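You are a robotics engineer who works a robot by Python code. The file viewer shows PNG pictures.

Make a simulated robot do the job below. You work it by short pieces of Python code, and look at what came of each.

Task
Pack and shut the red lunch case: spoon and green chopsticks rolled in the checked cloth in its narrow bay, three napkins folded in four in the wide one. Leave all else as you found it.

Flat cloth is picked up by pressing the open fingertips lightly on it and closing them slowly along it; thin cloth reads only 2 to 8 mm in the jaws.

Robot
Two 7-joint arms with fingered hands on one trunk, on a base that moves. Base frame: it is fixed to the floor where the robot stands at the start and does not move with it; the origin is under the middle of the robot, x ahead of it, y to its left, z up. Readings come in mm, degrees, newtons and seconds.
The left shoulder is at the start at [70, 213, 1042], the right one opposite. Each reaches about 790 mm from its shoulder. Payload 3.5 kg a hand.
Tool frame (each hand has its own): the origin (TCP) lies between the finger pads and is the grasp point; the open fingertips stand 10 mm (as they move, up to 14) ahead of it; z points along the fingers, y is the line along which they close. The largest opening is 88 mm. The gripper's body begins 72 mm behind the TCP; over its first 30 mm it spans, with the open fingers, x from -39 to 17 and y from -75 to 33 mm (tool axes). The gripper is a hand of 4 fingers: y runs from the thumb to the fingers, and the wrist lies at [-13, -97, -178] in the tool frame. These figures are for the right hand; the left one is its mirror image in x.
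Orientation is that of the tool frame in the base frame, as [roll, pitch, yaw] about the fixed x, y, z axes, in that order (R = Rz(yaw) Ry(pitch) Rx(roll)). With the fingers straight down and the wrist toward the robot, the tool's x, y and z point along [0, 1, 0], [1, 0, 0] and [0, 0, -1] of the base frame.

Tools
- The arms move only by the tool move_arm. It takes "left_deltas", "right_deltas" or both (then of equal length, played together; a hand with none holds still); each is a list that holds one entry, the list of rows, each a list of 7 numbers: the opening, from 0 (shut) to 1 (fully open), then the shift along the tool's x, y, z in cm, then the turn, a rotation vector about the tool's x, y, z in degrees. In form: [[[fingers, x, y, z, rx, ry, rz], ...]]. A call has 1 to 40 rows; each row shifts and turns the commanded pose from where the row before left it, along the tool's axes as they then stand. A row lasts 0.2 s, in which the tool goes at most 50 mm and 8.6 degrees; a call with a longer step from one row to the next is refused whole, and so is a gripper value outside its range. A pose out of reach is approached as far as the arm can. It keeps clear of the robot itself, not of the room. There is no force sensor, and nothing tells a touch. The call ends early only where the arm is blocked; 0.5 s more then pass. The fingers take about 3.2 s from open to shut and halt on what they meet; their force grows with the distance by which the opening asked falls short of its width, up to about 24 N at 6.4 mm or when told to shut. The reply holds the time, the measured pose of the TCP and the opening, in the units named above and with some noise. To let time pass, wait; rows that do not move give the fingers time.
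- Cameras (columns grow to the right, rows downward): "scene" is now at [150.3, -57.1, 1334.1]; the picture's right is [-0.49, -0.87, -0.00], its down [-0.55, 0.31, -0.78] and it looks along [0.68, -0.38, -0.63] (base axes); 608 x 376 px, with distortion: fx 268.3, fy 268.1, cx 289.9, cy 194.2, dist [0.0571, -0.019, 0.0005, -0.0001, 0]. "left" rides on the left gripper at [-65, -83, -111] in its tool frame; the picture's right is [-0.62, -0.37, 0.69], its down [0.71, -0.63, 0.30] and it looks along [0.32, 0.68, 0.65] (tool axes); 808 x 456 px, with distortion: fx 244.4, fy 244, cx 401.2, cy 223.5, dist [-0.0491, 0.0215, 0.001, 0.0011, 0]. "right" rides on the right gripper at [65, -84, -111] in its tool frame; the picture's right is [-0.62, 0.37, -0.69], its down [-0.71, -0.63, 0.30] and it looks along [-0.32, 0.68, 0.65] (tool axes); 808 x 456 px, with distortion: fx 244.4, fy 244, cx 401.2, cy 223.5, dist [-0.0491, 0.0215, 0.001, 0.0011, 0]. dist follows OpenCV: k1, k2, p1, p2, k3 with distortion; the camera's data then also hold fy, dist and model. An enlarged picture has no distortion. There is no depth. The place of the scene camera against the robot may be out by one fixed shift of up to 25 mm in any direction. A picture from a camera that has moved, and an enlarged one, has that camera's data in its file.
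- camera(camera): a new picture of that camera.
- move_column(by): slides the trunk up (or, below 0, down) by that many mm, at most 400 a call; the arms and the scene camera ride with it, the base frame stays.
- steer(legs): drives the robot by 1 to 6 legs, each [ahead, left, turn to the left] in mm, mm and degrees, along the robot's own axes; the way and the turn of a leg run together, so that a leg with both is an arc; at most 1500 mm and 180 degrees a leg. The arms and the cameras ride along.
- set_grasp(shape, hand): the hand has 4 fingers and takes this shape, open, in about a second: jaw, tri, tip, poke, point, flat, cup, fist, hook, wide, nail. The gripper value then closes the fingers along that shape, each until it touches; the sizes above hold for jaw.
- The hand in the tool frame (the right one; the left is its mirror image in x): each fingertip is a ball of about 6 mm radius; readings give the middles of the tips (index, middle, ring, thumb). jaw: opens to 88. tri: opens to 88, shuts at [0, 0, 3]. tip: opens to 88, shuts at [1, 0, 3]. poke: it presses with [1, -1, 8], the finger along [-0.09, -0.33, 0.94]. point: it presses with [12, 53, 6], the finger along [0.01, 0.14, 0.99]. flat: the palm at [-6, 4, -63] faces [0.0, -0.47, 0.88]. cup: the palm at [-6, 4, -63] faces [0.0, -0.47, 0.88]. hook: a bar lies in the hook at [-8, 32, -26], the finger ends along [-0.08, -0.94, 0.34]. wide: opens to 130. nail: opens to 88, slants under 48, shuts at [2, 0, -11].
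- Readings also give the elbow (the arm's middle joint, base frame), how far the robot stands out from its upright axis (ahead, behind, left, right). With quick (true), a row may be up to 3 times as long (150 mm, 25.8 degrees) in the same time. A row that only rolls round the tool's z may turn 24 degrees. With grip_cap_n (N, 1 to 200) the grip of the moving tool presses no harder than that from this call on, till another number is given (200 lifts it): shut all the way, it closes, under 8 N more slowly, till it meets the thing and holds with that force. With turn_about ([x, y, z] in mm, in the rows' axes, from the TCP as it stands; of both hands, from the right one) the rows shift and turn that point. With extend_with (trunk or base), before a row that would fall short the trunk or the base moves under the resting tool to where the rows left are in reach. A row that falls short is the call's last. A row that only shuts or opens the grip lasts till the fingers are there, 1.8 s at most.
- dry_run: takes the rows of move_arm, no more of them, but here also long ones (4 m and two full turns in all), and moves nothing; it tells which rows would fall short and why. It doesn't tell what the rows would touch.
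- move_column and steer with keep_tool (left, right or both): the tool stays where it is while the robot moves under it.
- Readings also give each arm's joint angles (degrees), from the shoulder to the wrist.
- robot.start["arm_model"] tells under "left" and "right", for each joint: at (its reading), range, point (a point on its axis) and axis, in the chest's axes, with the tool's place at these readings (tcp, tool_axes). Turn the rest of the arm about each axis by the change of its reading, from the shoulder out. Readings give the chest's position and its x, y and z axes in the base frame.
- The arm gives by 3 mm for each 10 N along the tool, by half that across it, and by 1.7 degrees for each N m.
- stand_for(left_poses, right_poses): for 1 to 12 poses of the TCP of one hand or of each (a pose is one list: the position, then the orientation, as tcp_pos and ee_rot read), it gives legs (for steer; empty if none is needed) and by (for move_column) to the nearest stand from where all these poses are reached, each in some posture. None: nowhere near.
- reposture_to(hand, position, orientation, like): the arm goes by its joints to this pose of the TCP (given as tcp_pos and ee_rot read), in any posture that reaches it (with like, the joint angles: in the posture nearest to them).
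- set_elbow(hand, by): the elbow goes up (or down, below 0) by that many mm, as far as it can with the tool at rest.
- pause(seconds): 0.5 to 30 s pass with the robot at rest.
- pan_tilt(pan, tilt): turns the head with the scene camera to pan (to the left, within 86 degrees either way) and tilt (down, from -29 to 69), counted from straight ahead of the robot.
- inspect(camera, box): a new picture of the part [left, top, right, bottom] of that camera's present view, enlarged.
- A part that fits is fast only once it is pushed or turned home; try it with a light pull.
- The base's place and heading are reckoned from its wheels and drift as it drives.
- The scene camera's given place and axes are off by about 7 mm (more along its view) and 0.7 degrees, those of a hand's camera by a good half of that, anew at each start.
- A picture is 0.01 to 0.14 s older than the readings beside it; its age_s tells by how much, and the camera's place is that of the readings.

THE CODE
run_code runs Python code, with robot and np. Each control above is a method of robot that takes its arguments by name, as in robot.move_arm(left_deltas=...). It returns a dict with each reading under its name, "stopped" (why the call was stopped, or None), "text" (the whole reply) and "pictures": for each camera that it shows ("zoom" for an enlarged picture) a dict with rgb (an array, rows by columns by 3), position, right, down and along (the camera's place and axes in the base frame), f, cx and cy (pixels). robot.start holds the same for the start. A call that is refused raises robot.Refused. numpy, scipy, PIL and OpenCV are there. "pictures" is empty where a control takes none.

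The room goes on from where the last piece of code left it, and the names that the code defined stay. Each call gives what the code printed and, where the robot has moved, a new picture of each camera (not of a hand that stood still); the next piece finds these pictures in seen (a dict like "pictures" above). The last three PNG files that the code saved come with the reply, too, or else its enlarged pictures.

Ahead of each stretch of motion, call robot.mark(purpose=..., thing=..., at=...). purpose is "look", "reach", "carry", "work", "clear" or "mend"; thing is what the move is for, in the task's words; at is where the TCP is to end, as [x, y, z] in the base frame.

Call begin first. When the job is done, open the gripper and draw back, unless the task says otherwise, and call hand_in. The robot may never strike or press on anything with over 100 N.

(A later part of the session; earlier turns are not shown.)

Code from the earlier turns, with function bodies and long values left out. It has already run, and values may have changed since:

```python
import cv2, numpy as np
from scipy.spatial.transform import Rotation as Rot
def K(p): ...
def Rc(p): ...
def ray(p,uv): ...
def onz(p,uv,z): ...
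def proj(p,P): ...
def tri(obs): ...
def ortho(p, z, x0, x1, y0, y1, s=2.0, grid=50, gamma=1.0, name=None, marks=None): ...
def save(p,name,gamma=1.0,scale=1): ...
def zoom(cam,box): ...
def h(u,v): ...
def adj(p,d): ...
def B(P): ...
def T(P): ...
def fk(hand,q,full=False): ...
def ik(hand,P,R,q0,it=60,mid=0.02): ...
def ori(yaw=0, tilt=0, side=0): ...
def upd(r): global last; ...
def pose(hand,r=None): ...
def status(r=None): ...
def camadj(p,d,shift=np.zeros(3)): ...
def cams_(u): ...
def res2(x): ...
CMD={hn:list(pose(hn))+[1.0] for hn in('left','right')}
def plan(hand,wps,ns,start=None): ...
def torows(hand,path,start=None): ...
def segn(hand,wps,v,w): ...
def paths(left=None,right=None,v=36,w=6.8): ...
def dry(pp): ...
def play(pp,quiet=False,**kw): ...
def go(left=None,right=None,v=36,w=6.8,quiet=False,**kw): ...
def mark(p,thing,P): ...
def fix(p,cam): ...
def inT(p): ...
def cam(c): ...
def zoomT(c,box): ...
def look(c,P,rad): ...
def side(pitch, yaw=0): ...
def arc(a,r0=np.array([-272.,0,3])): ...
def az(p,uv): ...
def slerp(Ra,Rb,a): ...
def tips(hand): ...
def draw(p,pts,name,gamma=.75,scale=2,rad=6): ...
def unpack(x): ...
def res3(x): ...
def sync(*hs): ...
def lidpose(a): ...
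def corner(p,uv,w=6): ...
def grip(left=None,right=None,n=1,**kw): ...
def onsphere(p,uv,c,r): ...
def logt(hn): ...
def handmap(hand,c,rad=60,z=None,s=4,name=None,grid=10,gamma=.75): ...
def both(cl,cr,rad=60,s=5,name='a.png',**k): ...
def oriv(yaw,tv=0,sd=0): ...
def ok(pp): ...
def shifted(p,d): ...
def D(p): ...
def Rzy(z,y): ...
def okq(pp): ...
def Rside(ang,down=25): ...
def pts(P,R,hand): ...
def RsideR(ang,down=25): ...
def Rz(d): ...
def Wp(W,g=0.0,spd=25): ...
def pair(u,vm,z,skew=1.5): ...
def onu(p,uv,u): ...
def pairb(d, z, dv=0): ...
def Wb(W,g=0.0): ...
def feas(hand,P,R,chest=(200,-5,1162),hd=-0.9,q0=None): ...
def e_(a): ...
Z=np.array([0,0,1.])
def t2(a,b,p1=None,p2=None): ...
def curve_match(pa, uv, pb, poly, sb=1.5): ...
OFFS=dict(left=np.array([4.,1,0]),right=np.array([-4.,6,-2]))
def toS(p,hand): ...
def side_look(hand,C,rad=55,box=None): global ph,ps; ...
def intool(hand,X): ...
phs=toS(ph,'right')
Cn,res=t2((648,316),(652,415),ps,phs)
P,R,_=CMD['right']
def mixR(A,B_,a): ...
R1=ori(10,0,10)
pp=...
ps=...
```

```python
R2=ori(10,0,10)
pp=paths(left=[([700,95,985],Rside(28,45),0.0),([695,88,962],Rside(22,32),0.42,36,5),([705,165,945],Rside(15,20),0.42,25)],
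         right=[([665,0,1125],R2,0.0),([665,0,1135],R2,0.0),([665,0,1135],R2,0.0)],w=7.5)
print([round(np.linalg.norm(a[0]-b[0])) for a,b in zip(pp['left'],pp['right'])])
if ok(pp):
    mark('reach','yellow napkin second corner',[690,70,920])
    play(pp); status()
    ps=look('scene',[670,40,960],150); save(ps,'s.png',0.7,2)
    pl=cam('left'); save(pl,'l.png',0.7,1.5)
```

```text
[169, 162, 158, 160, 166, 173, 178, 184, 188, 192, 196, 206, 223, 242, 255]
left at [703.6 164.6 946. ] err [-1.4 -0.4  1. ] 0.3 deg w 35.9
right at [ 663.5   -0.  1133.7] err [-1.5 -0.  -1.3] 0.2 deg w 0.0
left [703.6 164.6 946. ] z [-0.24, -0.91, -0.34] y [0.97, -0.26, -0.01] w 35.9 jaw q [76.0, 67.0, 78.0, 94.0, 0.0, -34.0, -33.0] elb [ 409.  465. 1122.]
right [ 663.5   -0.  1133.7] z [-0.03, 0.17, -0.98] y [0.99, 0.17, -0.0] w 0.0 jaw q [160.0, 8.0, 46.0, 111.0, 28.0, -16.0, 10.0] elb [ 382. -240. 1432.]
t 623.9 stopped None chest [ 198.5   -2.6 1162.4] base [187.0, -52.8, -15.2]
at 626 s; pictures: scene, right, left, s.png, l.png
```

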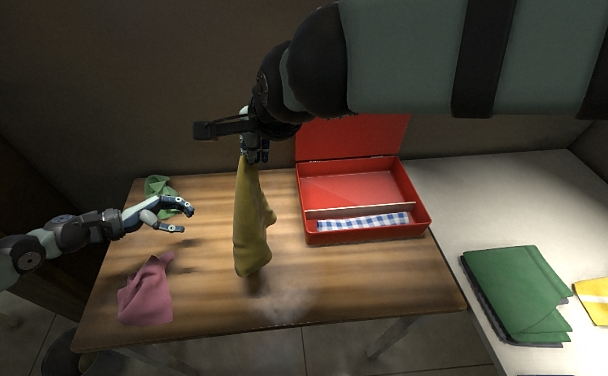

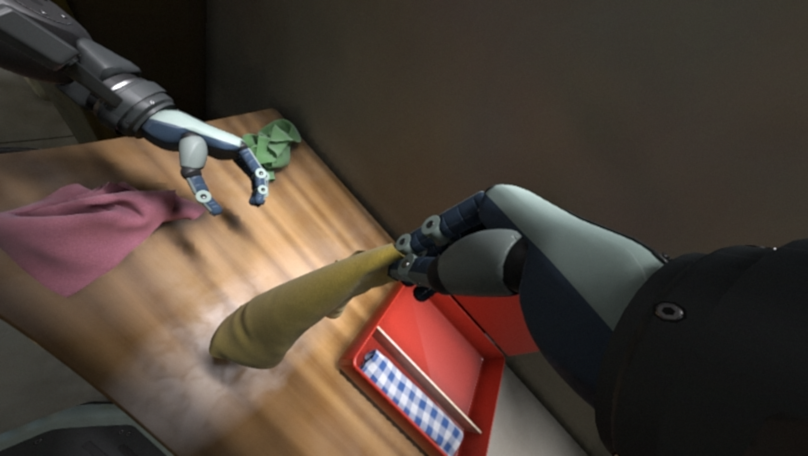

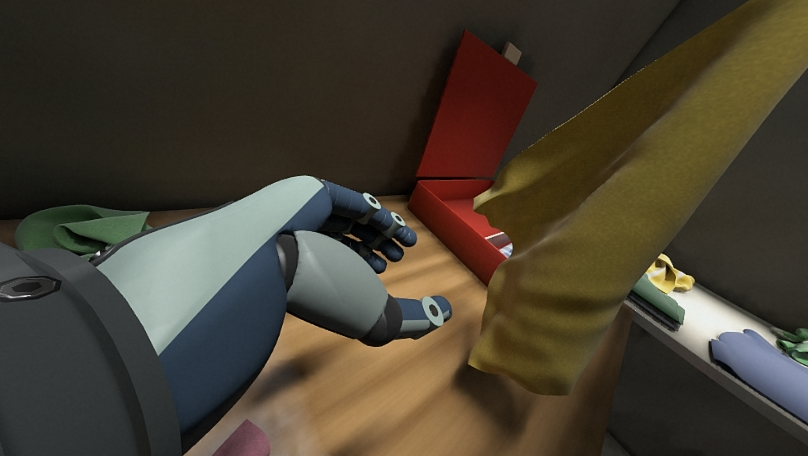

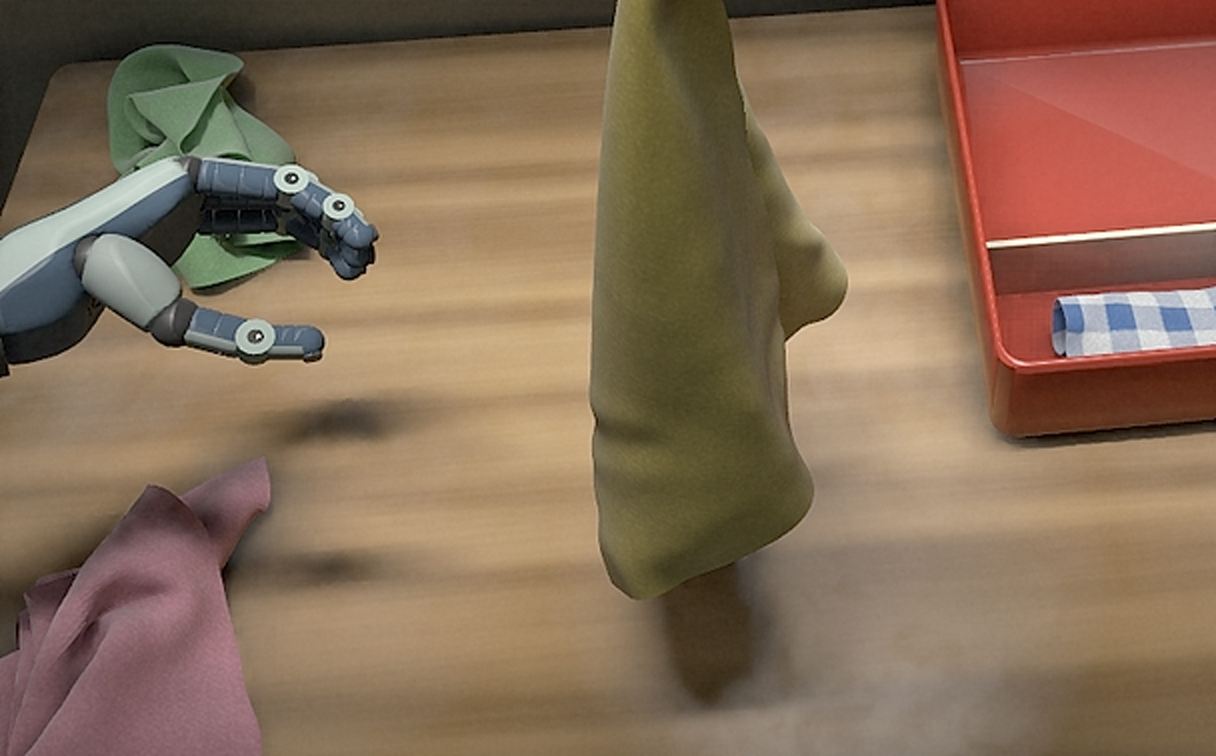

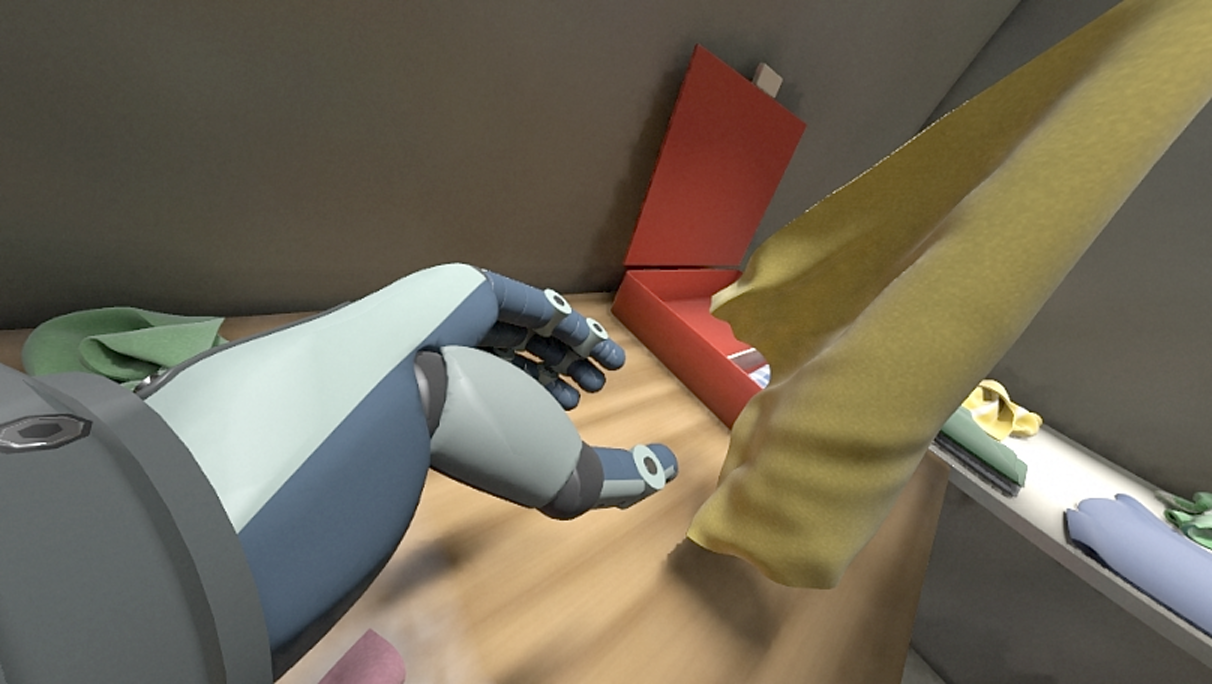

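```python
ps=look('scene',[700,-10,920],90); save(ps,'s.png',0.7,2)
ph=zoomT('left',[420,110,640,300]); save(ph,'h.png',0.6,1.5)
pr=zoomT('right',[190,220,420,390]); save(pr,'r.png',0.6,1.5)
```

```text
at 630 s; pictures: s.png, h.png, r.png
```

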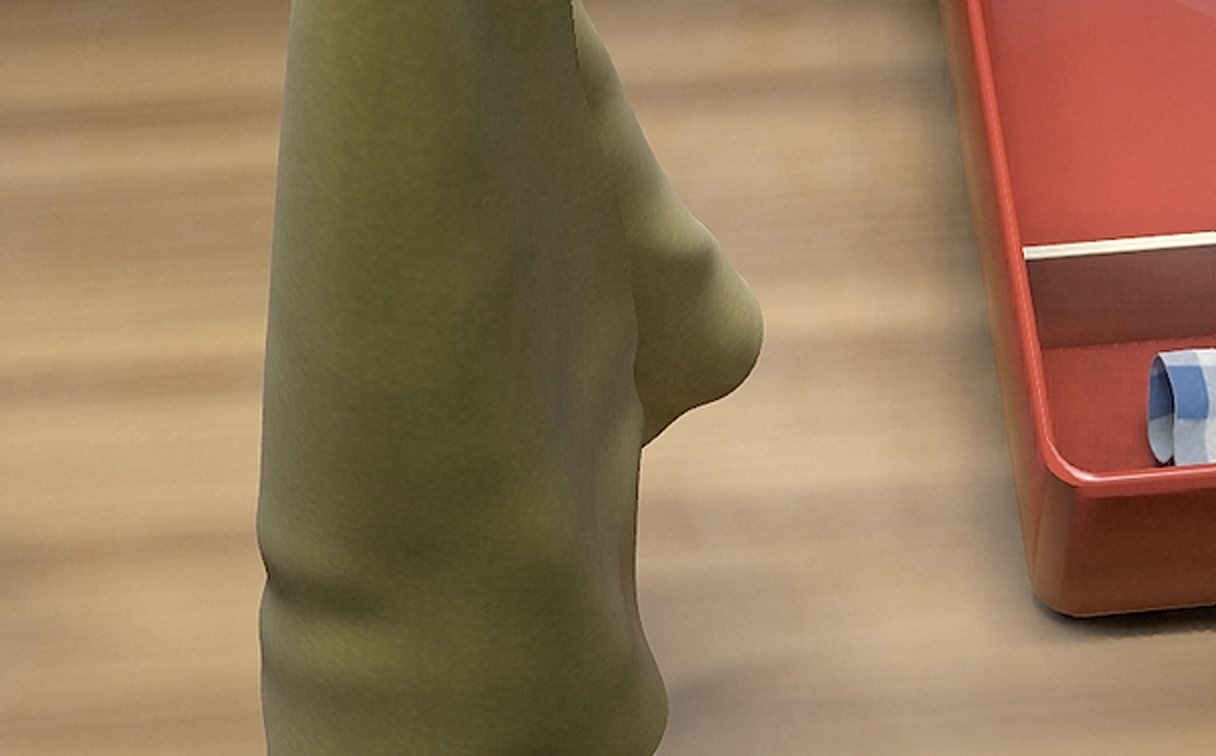

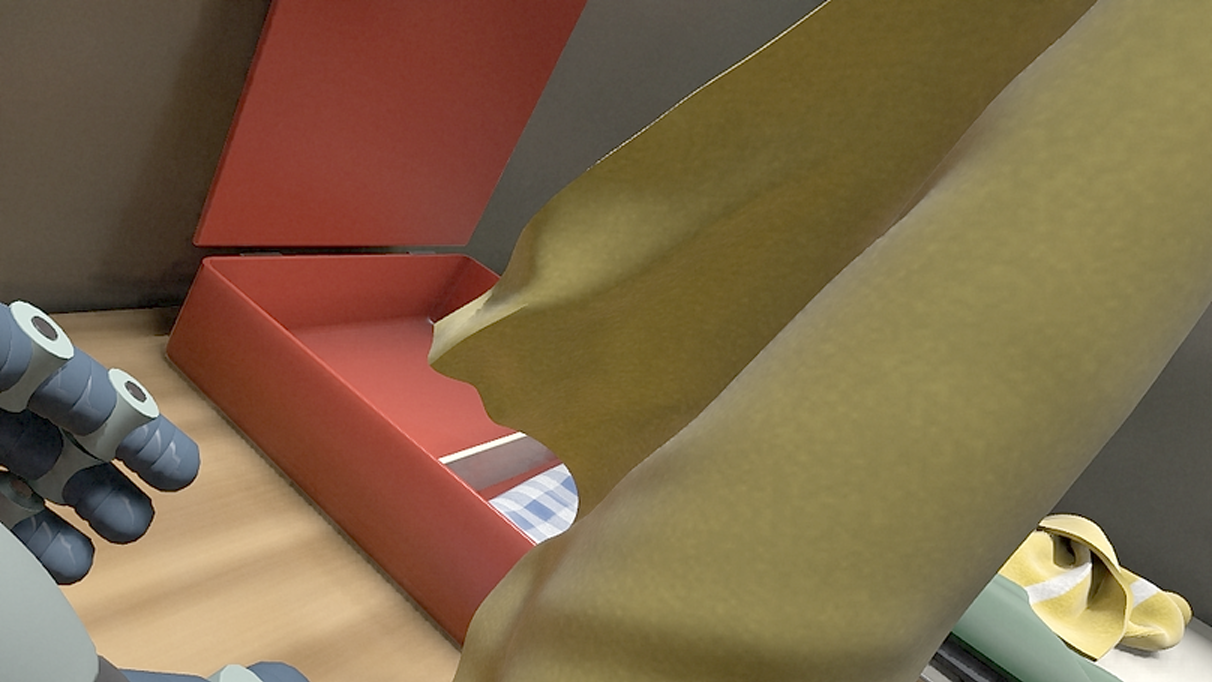

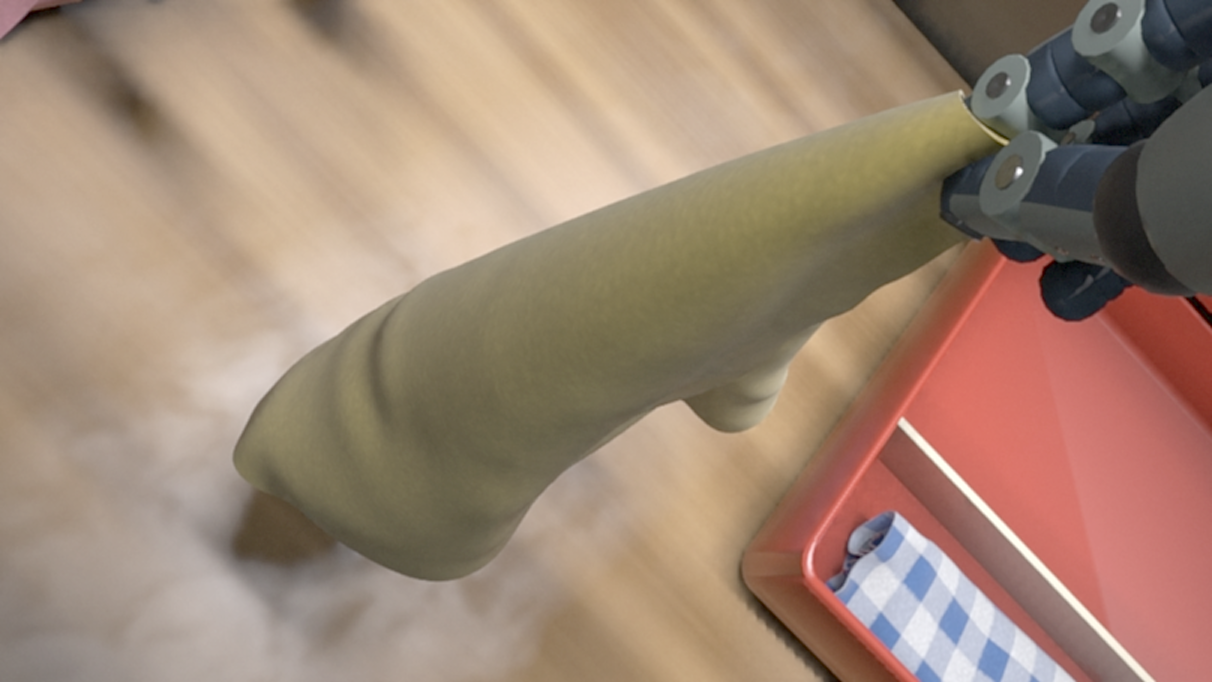

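```python
print(tri([(ps,h(745,380)),(pr,np.array((740,430))/1.5)]),tri([(ps,h(745,380)),(toS(ph,'left'),np.array((490,420))/1.5)]))
pp=paths(right=[([668,-2,1135],ori(55,0,6),0.0),([672,-5,1135],ori(98,0,0),0.0),(None,None,0.0,36,3)],w=7.5)
if ok(pp):
    mark('work','yellow napkin',[672,-5,1135])
    play(pp); status()
    upd(robot.pause(seconds=1.5))
    ps=look('scene',[670,50,920],100); save(ps,'s.png',0.7,2)
    ph=zoomT('left',[380,110,680,380]); save(ph,'h.png',0.6,1.5)
```

```text
(array([678.2, -40.2, 933.1]), [0.1, 0.1]) (array([719.9, -40.5, 903.5]), [18.5, 18.5])
right at [ 670.5   -5.1 1134.8] err [-1.5 -0.1 -0.2] 0.4 deg w 0.0
left [703.5 164.3 945.9] z [-0.25, -0.91, -0.34] y [0.97, -0.26, -0.01] w 35.9 jaw q [76.0, 67.0, 78.0, 95.0, 1.0, -34.0, -33.0] elb [ 409.  466. 1123.]
right [ 670.5   -5.1 1134.8] z [0.0, 0.01, -1.0] y [-0.14, 0.99, 0.01] w 0.0 jaw q [142.0, 13.0, 37.0, 86.0, -11.0, -57.0, -67.0] elb [ 458. -268. 1379.]
t 634.1 stopped None chest [ 198.9   -2.7 1162.4] base [187.0, -52.8, -15.2]
at 638 s; pictures: scene, right, s.png, h.png
```

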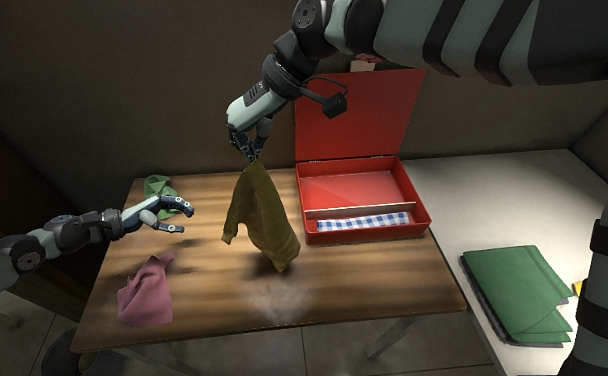

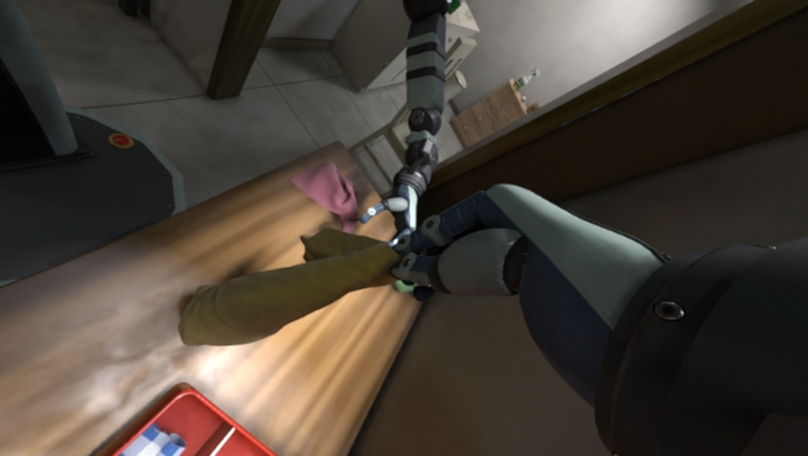

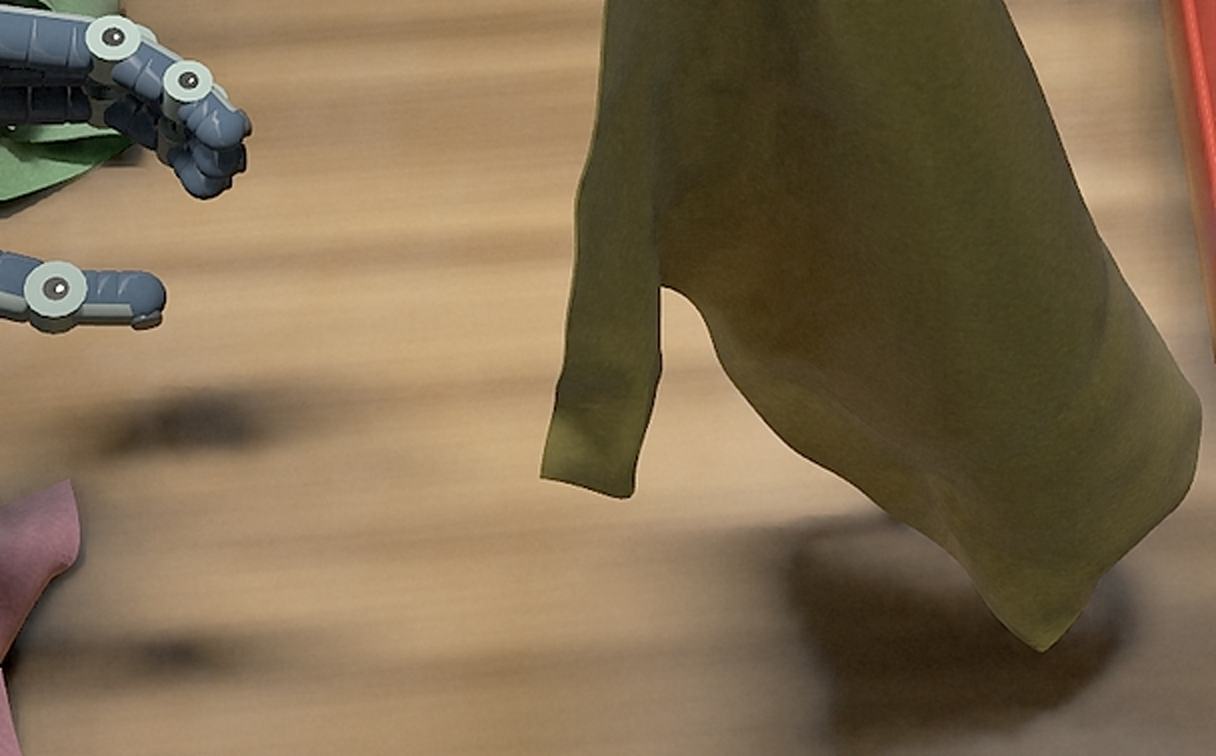

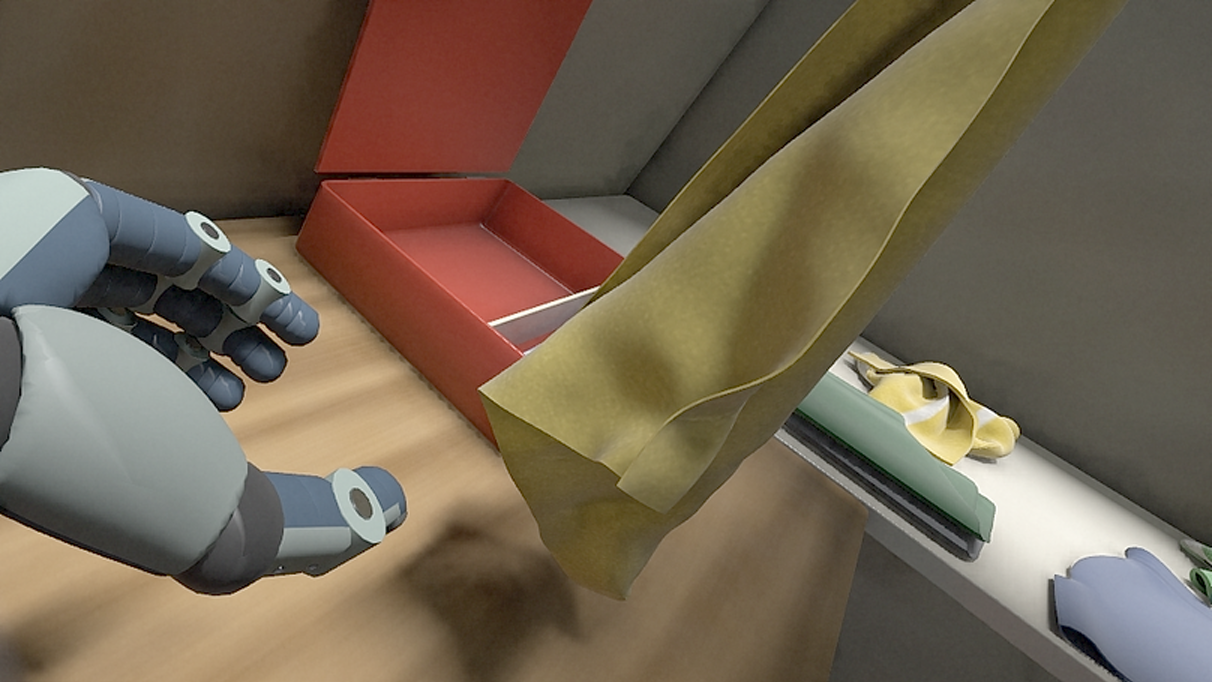

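```python
phs=toS(ph,'left')
Cn,res=t2((541,477),(617,486),ps,phs); print(Cn,res)
print('bend',t2((628,497),(664,513),ps,phs))
print('lobe',t2((665,287),(482,390),ps,phs))
print('lowest',t2((1042,651),(623,600),ps,phs))
up=[(617,486),(645,445),(680,410),(720,392),(790,366),(835,315),(880,255),(905,208),(960,135),(1010,65),(1050,0)]
for a in [(557,390),(568,330),(577,210),(595,120),(606,10)]: print('upper',curve_match(ps,h(*a),phs,up))
```

```text
[639.1  69.3 924.5] [8.7, 8.7]
bend (array([628.9,  49.6, 919.9]), [4.0, 4.0])
lobe (array([698.7,  44.5, 904.2]), [4.1, 4.1])
lowest (array([614.5, -45.9, 819.8]), [5.2, 5.2])
upper (array([647.5,  66. , 934. ]), np.float64(0.5))
upper (array([649.3,  59.4, 957.6]), np.float64(0.4))
upper (array([ 643.4,   47.7, 1014.7]), np.float64(0.9))
upper (array([ 648.8,   40.1, 1039.1]), np.float64(0.7))
upper (array([ 654.6,   33.6, 1067.7]), np.float64(1.1))
at 638 s; pictures: none, as the robot has not moved
```

```python
ps=look('scene',[650,55,920],65); save(ps,'s.png',0.7,2)
ph=zoomT('left',[380,110,680,380]); save(ph,'h.png',0.6,1.5)
```

```text
at 639 s; pictures: s.png, h.png
```

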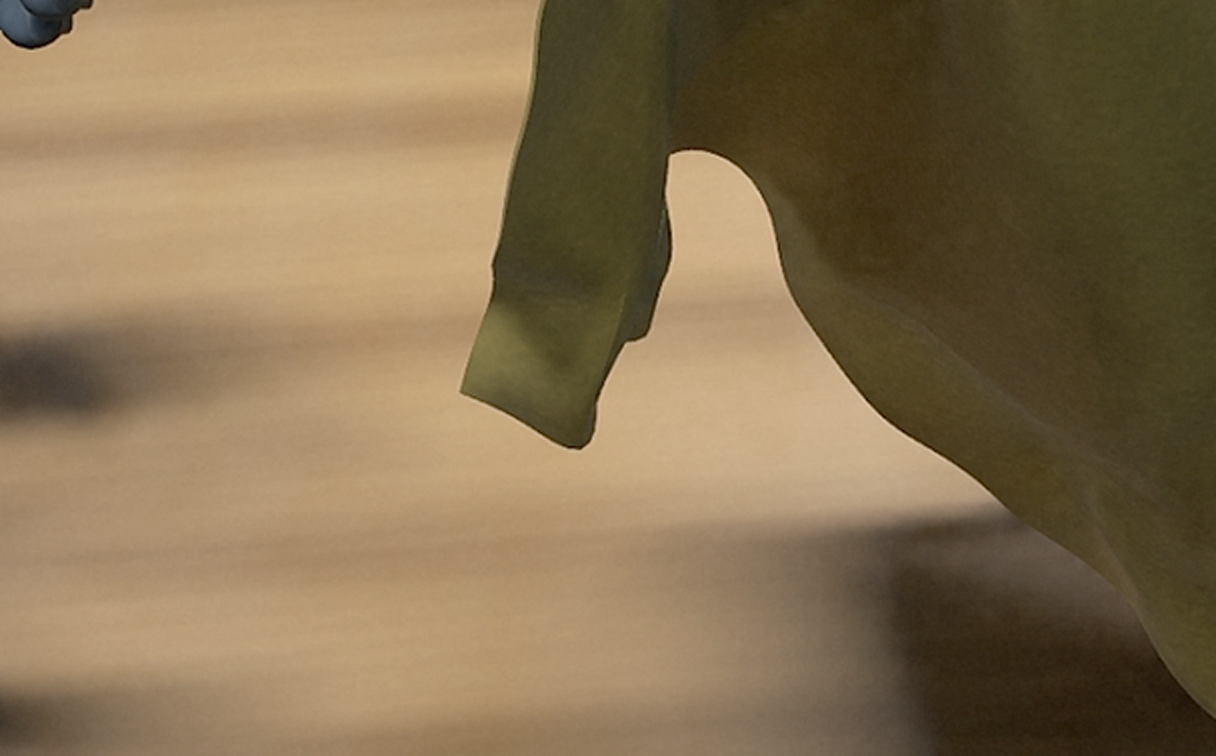

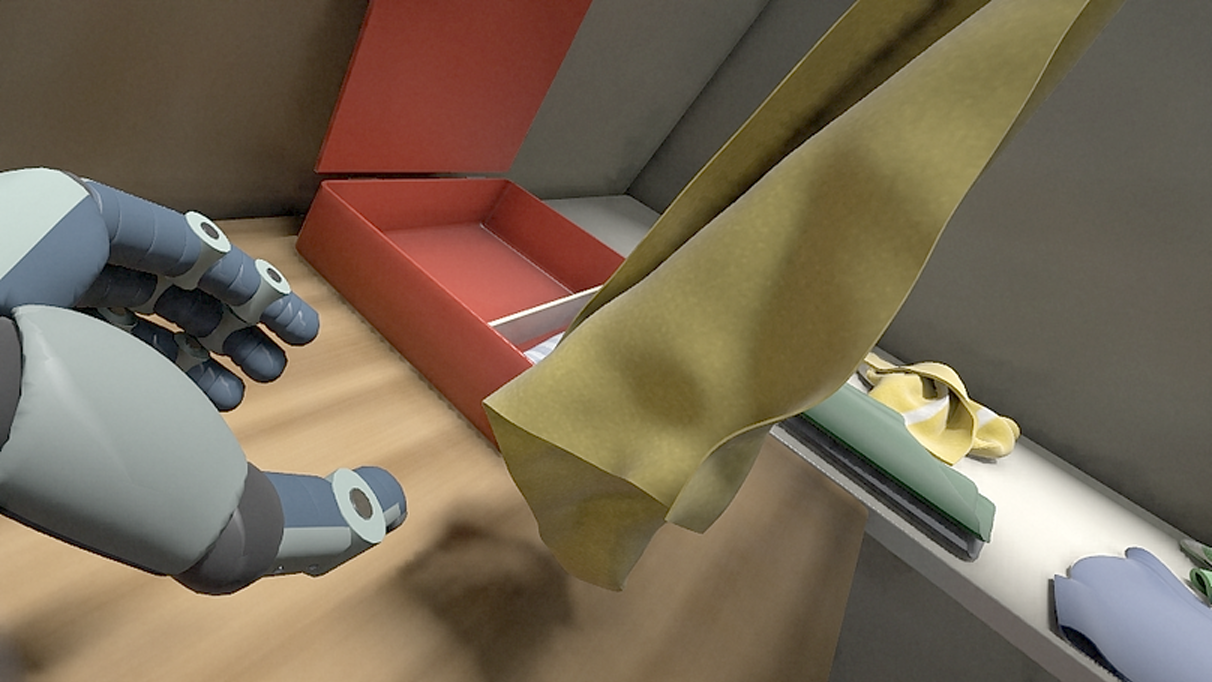

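```python
phs=toS(ph,'left')
Cn,res=t2((461,392),(665,520),ps,phs); print(Cn,res)
print('bend',t2((580,448),(702,534),ps,phs))
Rg=Rside(15,15); G=np.array([638,60,925.])+OFFS['left']; pre=G-42*Rg[:,2]
pp=paths(left=[(pre+[20,30,5],Rside(15,18),0.38,22),(pre,Rg,0.36,12)])
if ok(pp):
    mark('reach','yellow napkin second corner',G)
    play(pp)
    side_look('left',[640,70,925])
```

```text
[634.1  79.6 938.2] [1.0, 1.0]
bend (array([624.8,  61.4, 932.7]), [1.4, 1.4])
left at [651.3 100.3 936.7] err [-1.2  0.1  0.8] 0.2 deg w 32.0
at 641 s; pictures: scene, left, s.png, h.png
```

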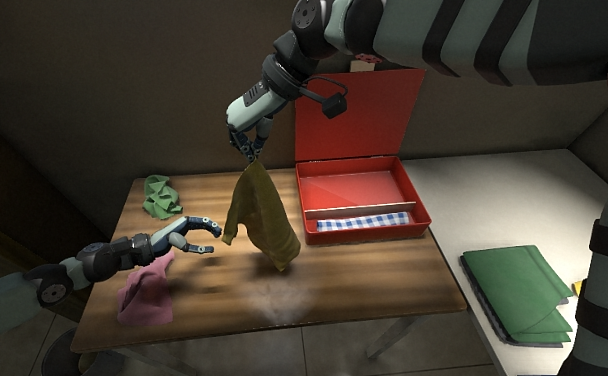

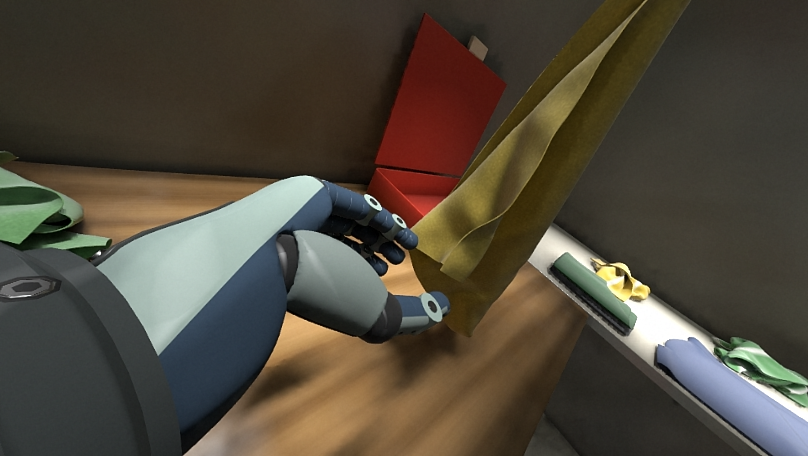

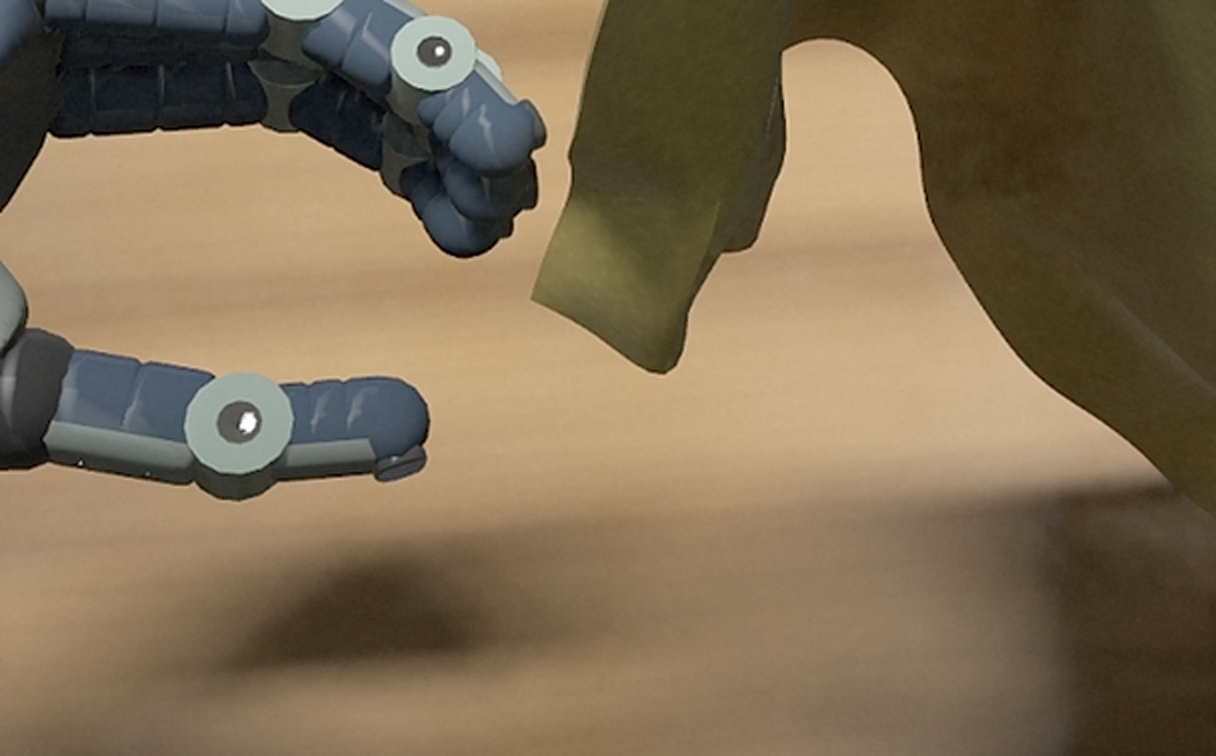

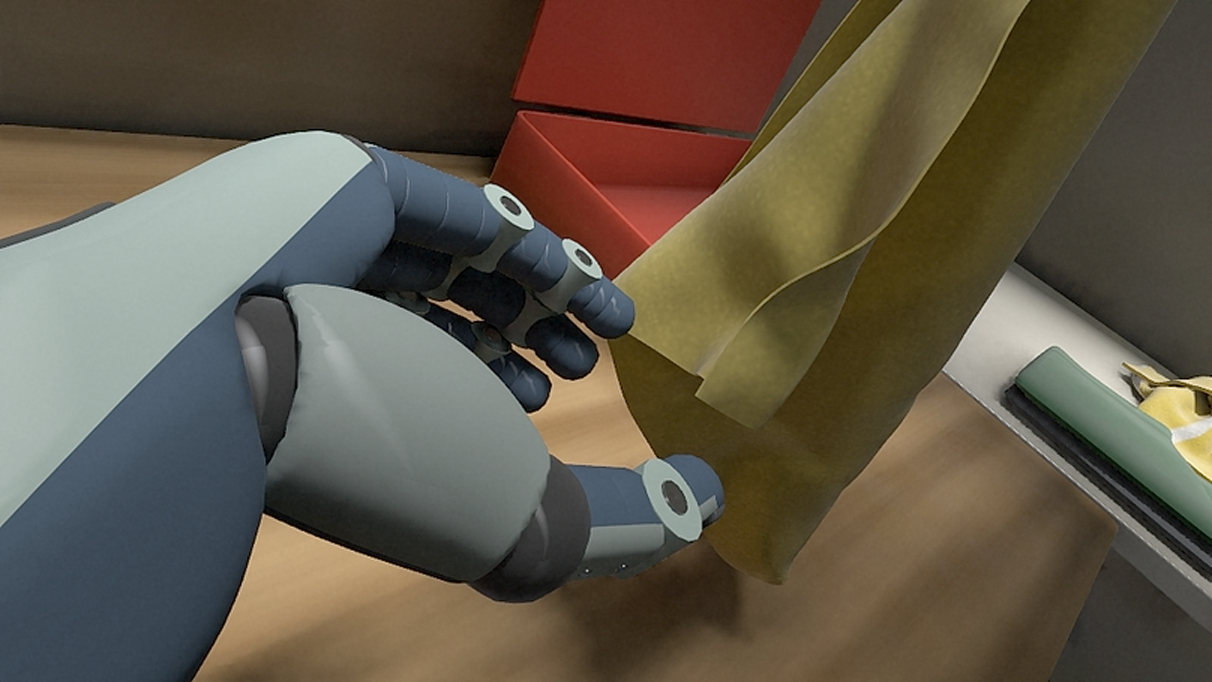

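```python
phs=toS(ph,'left')
for nm,a,b in [('corner',(531,297),(695,395)),('bend',(665,372),(757,430))]:
    X,res=t2(a,b,ps,phs); print(nm,X,res,intool('left',X))
up=[(695,395),(720,355),(750,315),(790,283),(860,247),(895,213),(930,160),(975,95),(1025,5)]
for a in [(552,230),(571,160),(585,70),(605,5)]:
    X,_=curve_match(ps,h(*a),phs,up); print('upper',X,_,intool('left',X))
for t,a in zip(tips('left')[[0,3]],[(492,135),(387,415)]): print(proj(ps,t-OFFS['left'])[0]*2,a)
for t,a in zip(tips('left')[[0,3]],[(607,310),(692,487)]): print(proj(ph,t)[0]*1.5,a)
```

```text
corner [642.7  82.2 938.5] [0.6, 0.6] [-6.4 -0.1 16.6]
bend [632.3  64.4 932.5] [0.8, 0.8] [-5.7 -5.4 37.4]
upper [644.8  76.6 953.3] 0.5 [-21.9   3.4  17.5]
upper [637.9  68.4 981.4] 0.2 [-51.5  -1.2  19.6]
upper [ 638.5   63.  1001.2] 0.4 [-72.    0.7  19.4]
upper [ 640.4   58.5 1012.6] 0.7 [-84.    3.7  20.1]
[487.8 143.4] (492, 135)
[373.  443.2] (387, 415)
[608.1 313.1] (607, 310)
[685.8 496. ] (692, 487)
at 641 s; pictures: none, as the robot has not moved
```

```python
P,R,_=CMD['left']; G=P+R@np.array([-15,-1,24.])
go(left=[(G,R,0.32,8)])
side_look('left',[640,70,940],50)
```

```text
left at [642.9  74.1 945.3] err [-1.6 -0.2  1.2] 0.2 deg w 28.1
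at 642 s; pictures: scene, left, s.png, h.png
```

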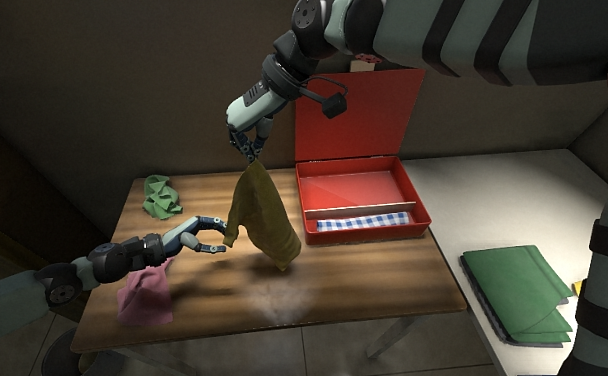

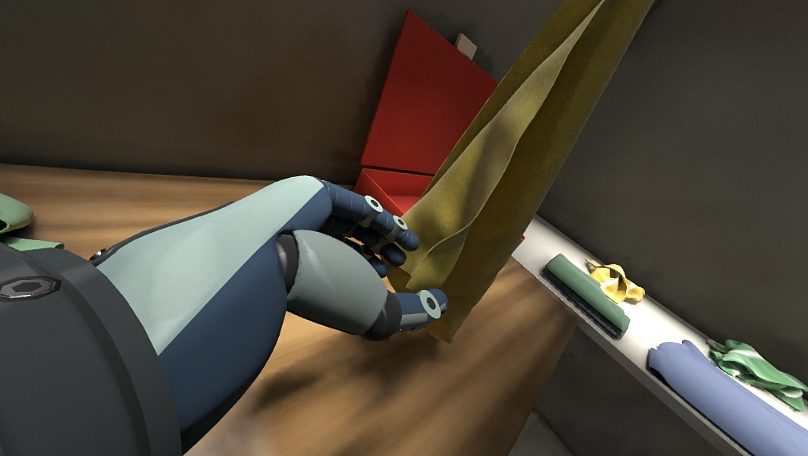

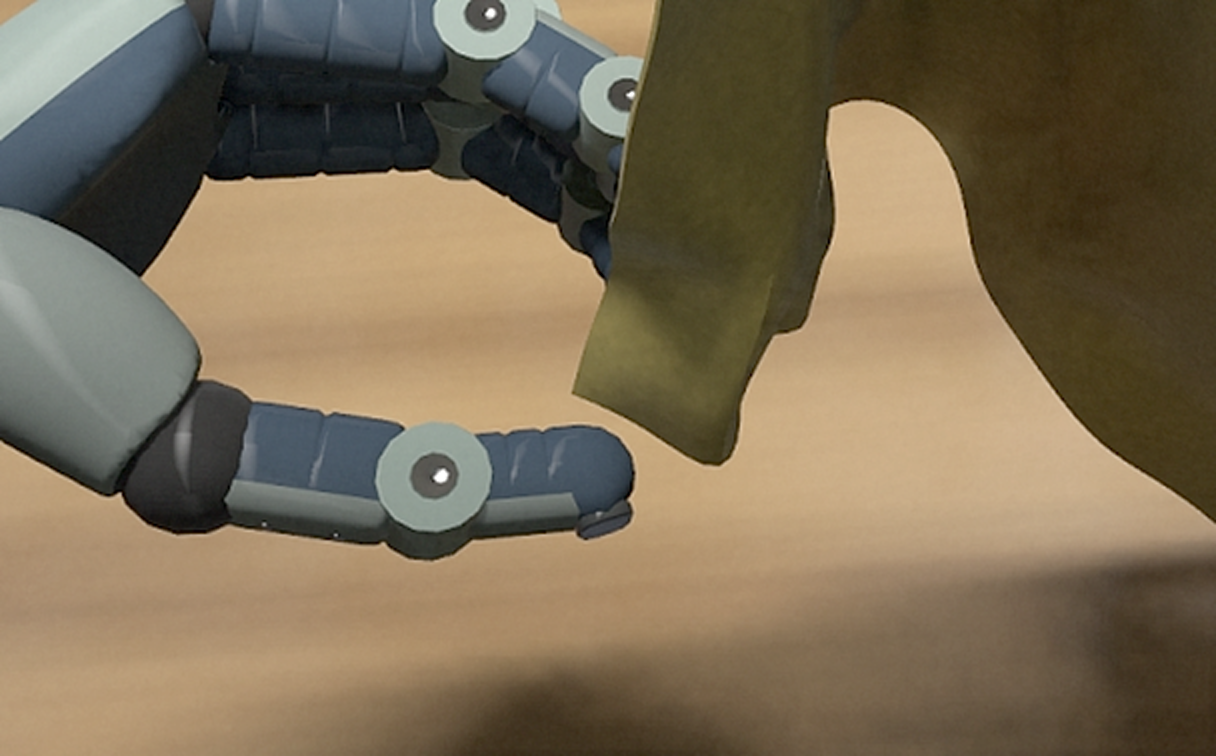

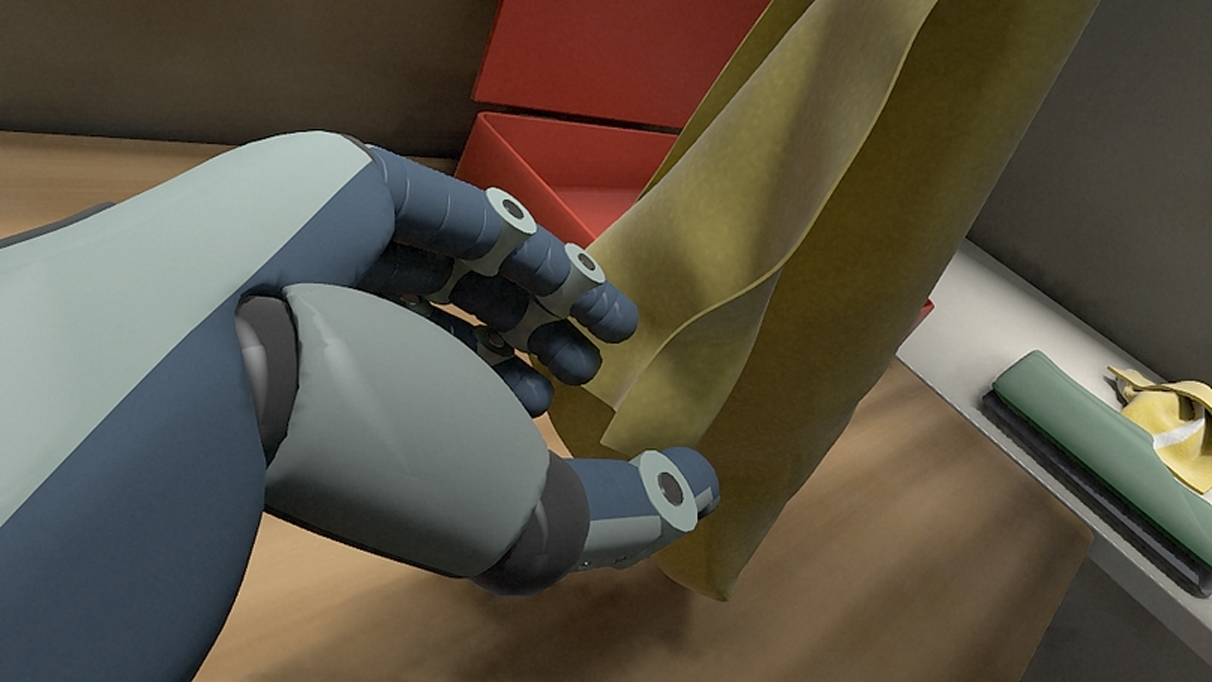

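```python
P,R,_=CMD['left']
go(left=[(P+R@np.array([0,0,2.]),R,0.0,36,6),(None,None,0.0,36,2)],grip_cap_n=12)
side_look('left',[640,70,940],50)
```

```text
left at [642.9  72.2 944.8] err [-1.2 -0.2  1.2] 0.2 deg w 3.9
at 647 s; pictures: scene, left, s.png, h.png
```

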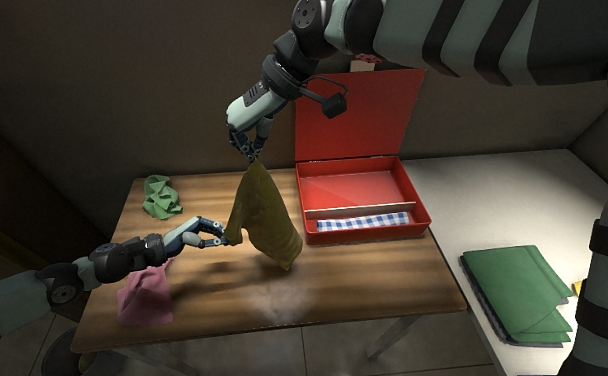

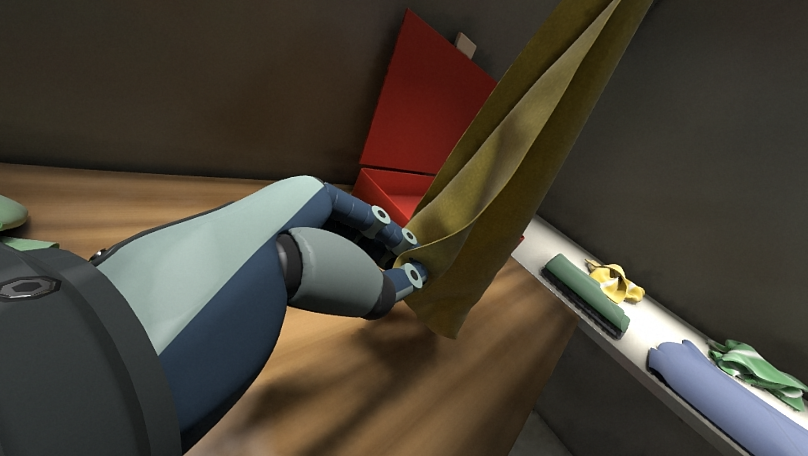

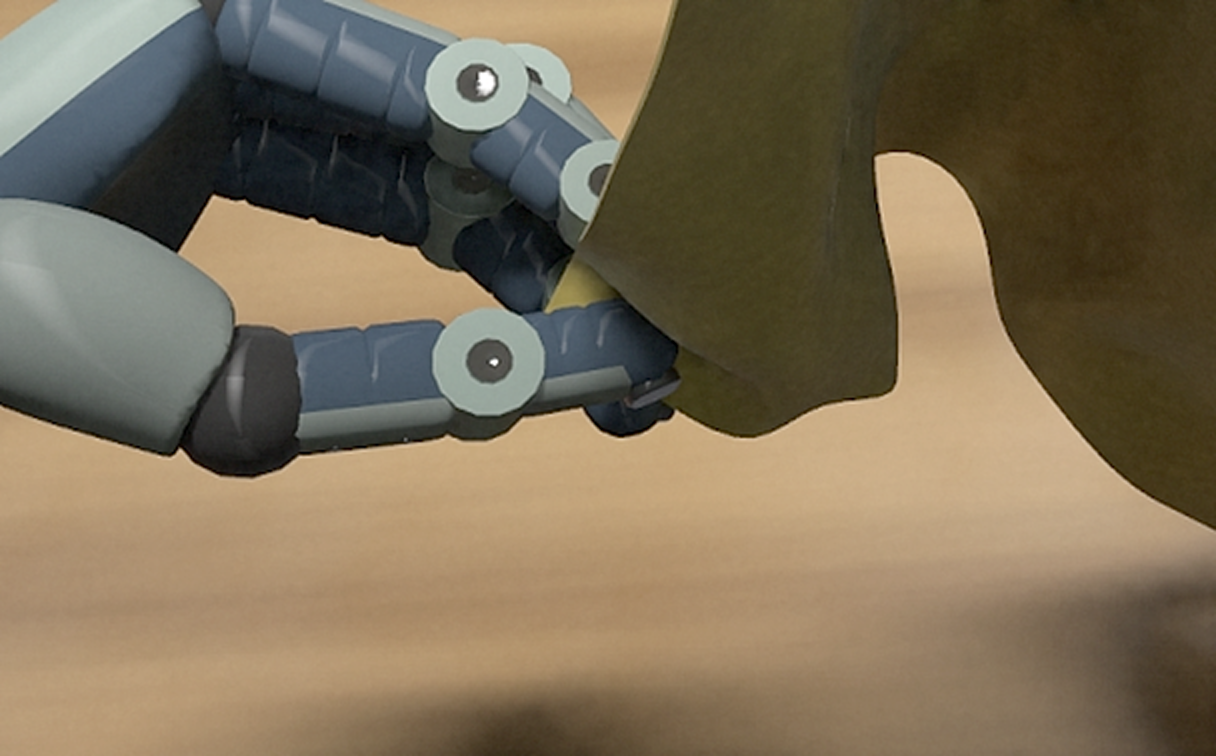

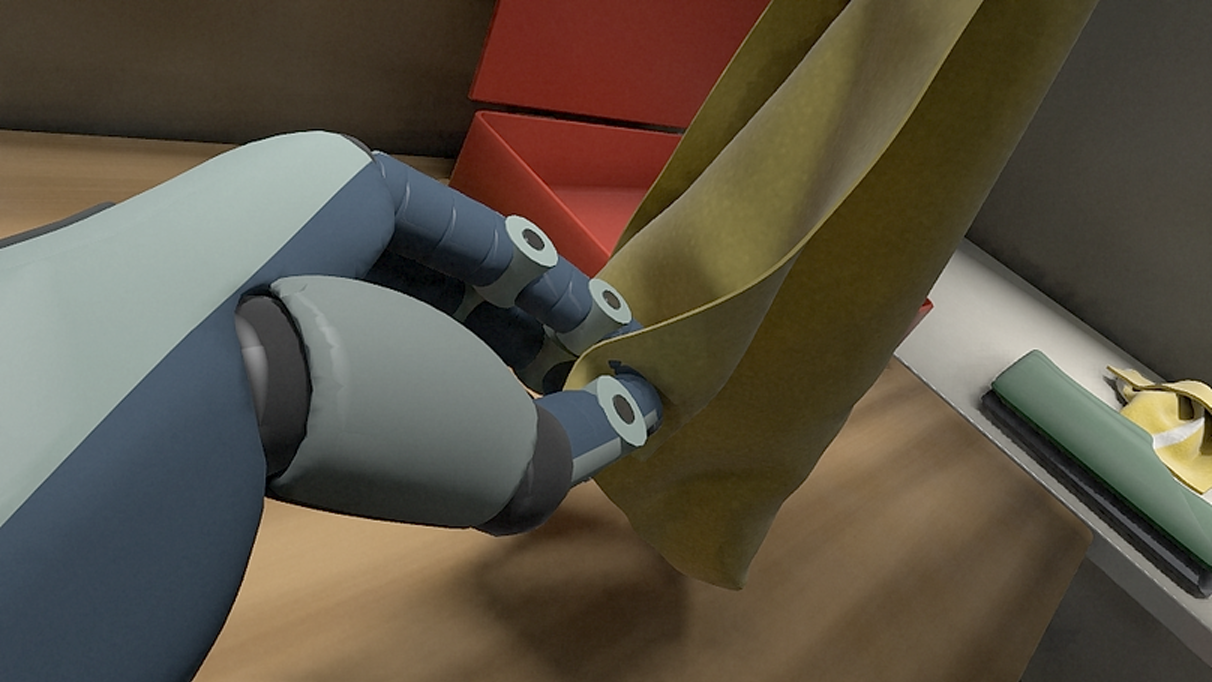

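```python
OF=dict(left=np.array([4.,1,0]),right=np.array([-7.,6,-5.]))
M=np.array([750,65,0.]); E1=e_(-45); E2=e_(45)
def s1(s,z,d):
    c=M+s*E1+z*Z
    return c+d/2*E2+OF['left'],c-d/2*E2+OF['right']
a,b=s1(-62,1040,206)
pp=paths(left=[([700,125,985],mixR(CMD['left'][1],ori(-45,5,0),.5),0.0),(a,ori(-45,5,0),0.0)],right=[([655,8,1095],ori(52,0,0),0.0),(b,ori(8,0,0),0.0)],w=7.5)
print([round(np.linalg.norm((x[0]-OF['left'])-(y[0]-OF['right']))) for x,y in zip(pp['left'],pp['right'])])
if ok(pp):
    mark('work','yellow napkin, spread',b)
    play(pp); status()
    ps=look('scene',[710,105,930],170); save(ps,'s.png',0.7,2)
    pl=cam('left'); save(pl,'l.png',0.7,1.5)
    pr=cam('right'); save(pr,'r.png',0.7,1.5)
```

```text
[210, 203, 195, 187, 180, 175, 171, 168, 168, 171, 179, 189, 199, 206]
left at [ 782.2  182.  1040.8] err [-0.8 -0.6  0.8] 0.4 deg w 4.3
right at [ 624.5   42.  1034.1] err [-1.9  0.  -0.9] 0.3 deg w 0.0
left [ 782.2  182.  1040.8] z [0.06, -0.06, -1.0] y [0.7, -0.71, 0.08] w 4.3 jaw q [115.0, 48.0, 72.0, 89.0, 48.0, -16.0, -84.0] elb [ 471.  406. 1247.]
right [ 624.5   42.  1034.1] z [0.0, 0.0, -1.0] y [0.99, 0.14, 0.01] w 0.0 jaw q [154.0, -10.0, 53.0, 116.0, 37.0, -5.0, 24.0] elb [ 405. -148. 1412.]
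t 650.1 stopped None chest [ 199.1   -2.5 1162.1] base [187.0, -52.8, -15.2]
at 651 s; pictures: scene, right, left, s.png, l.png, r.png
```

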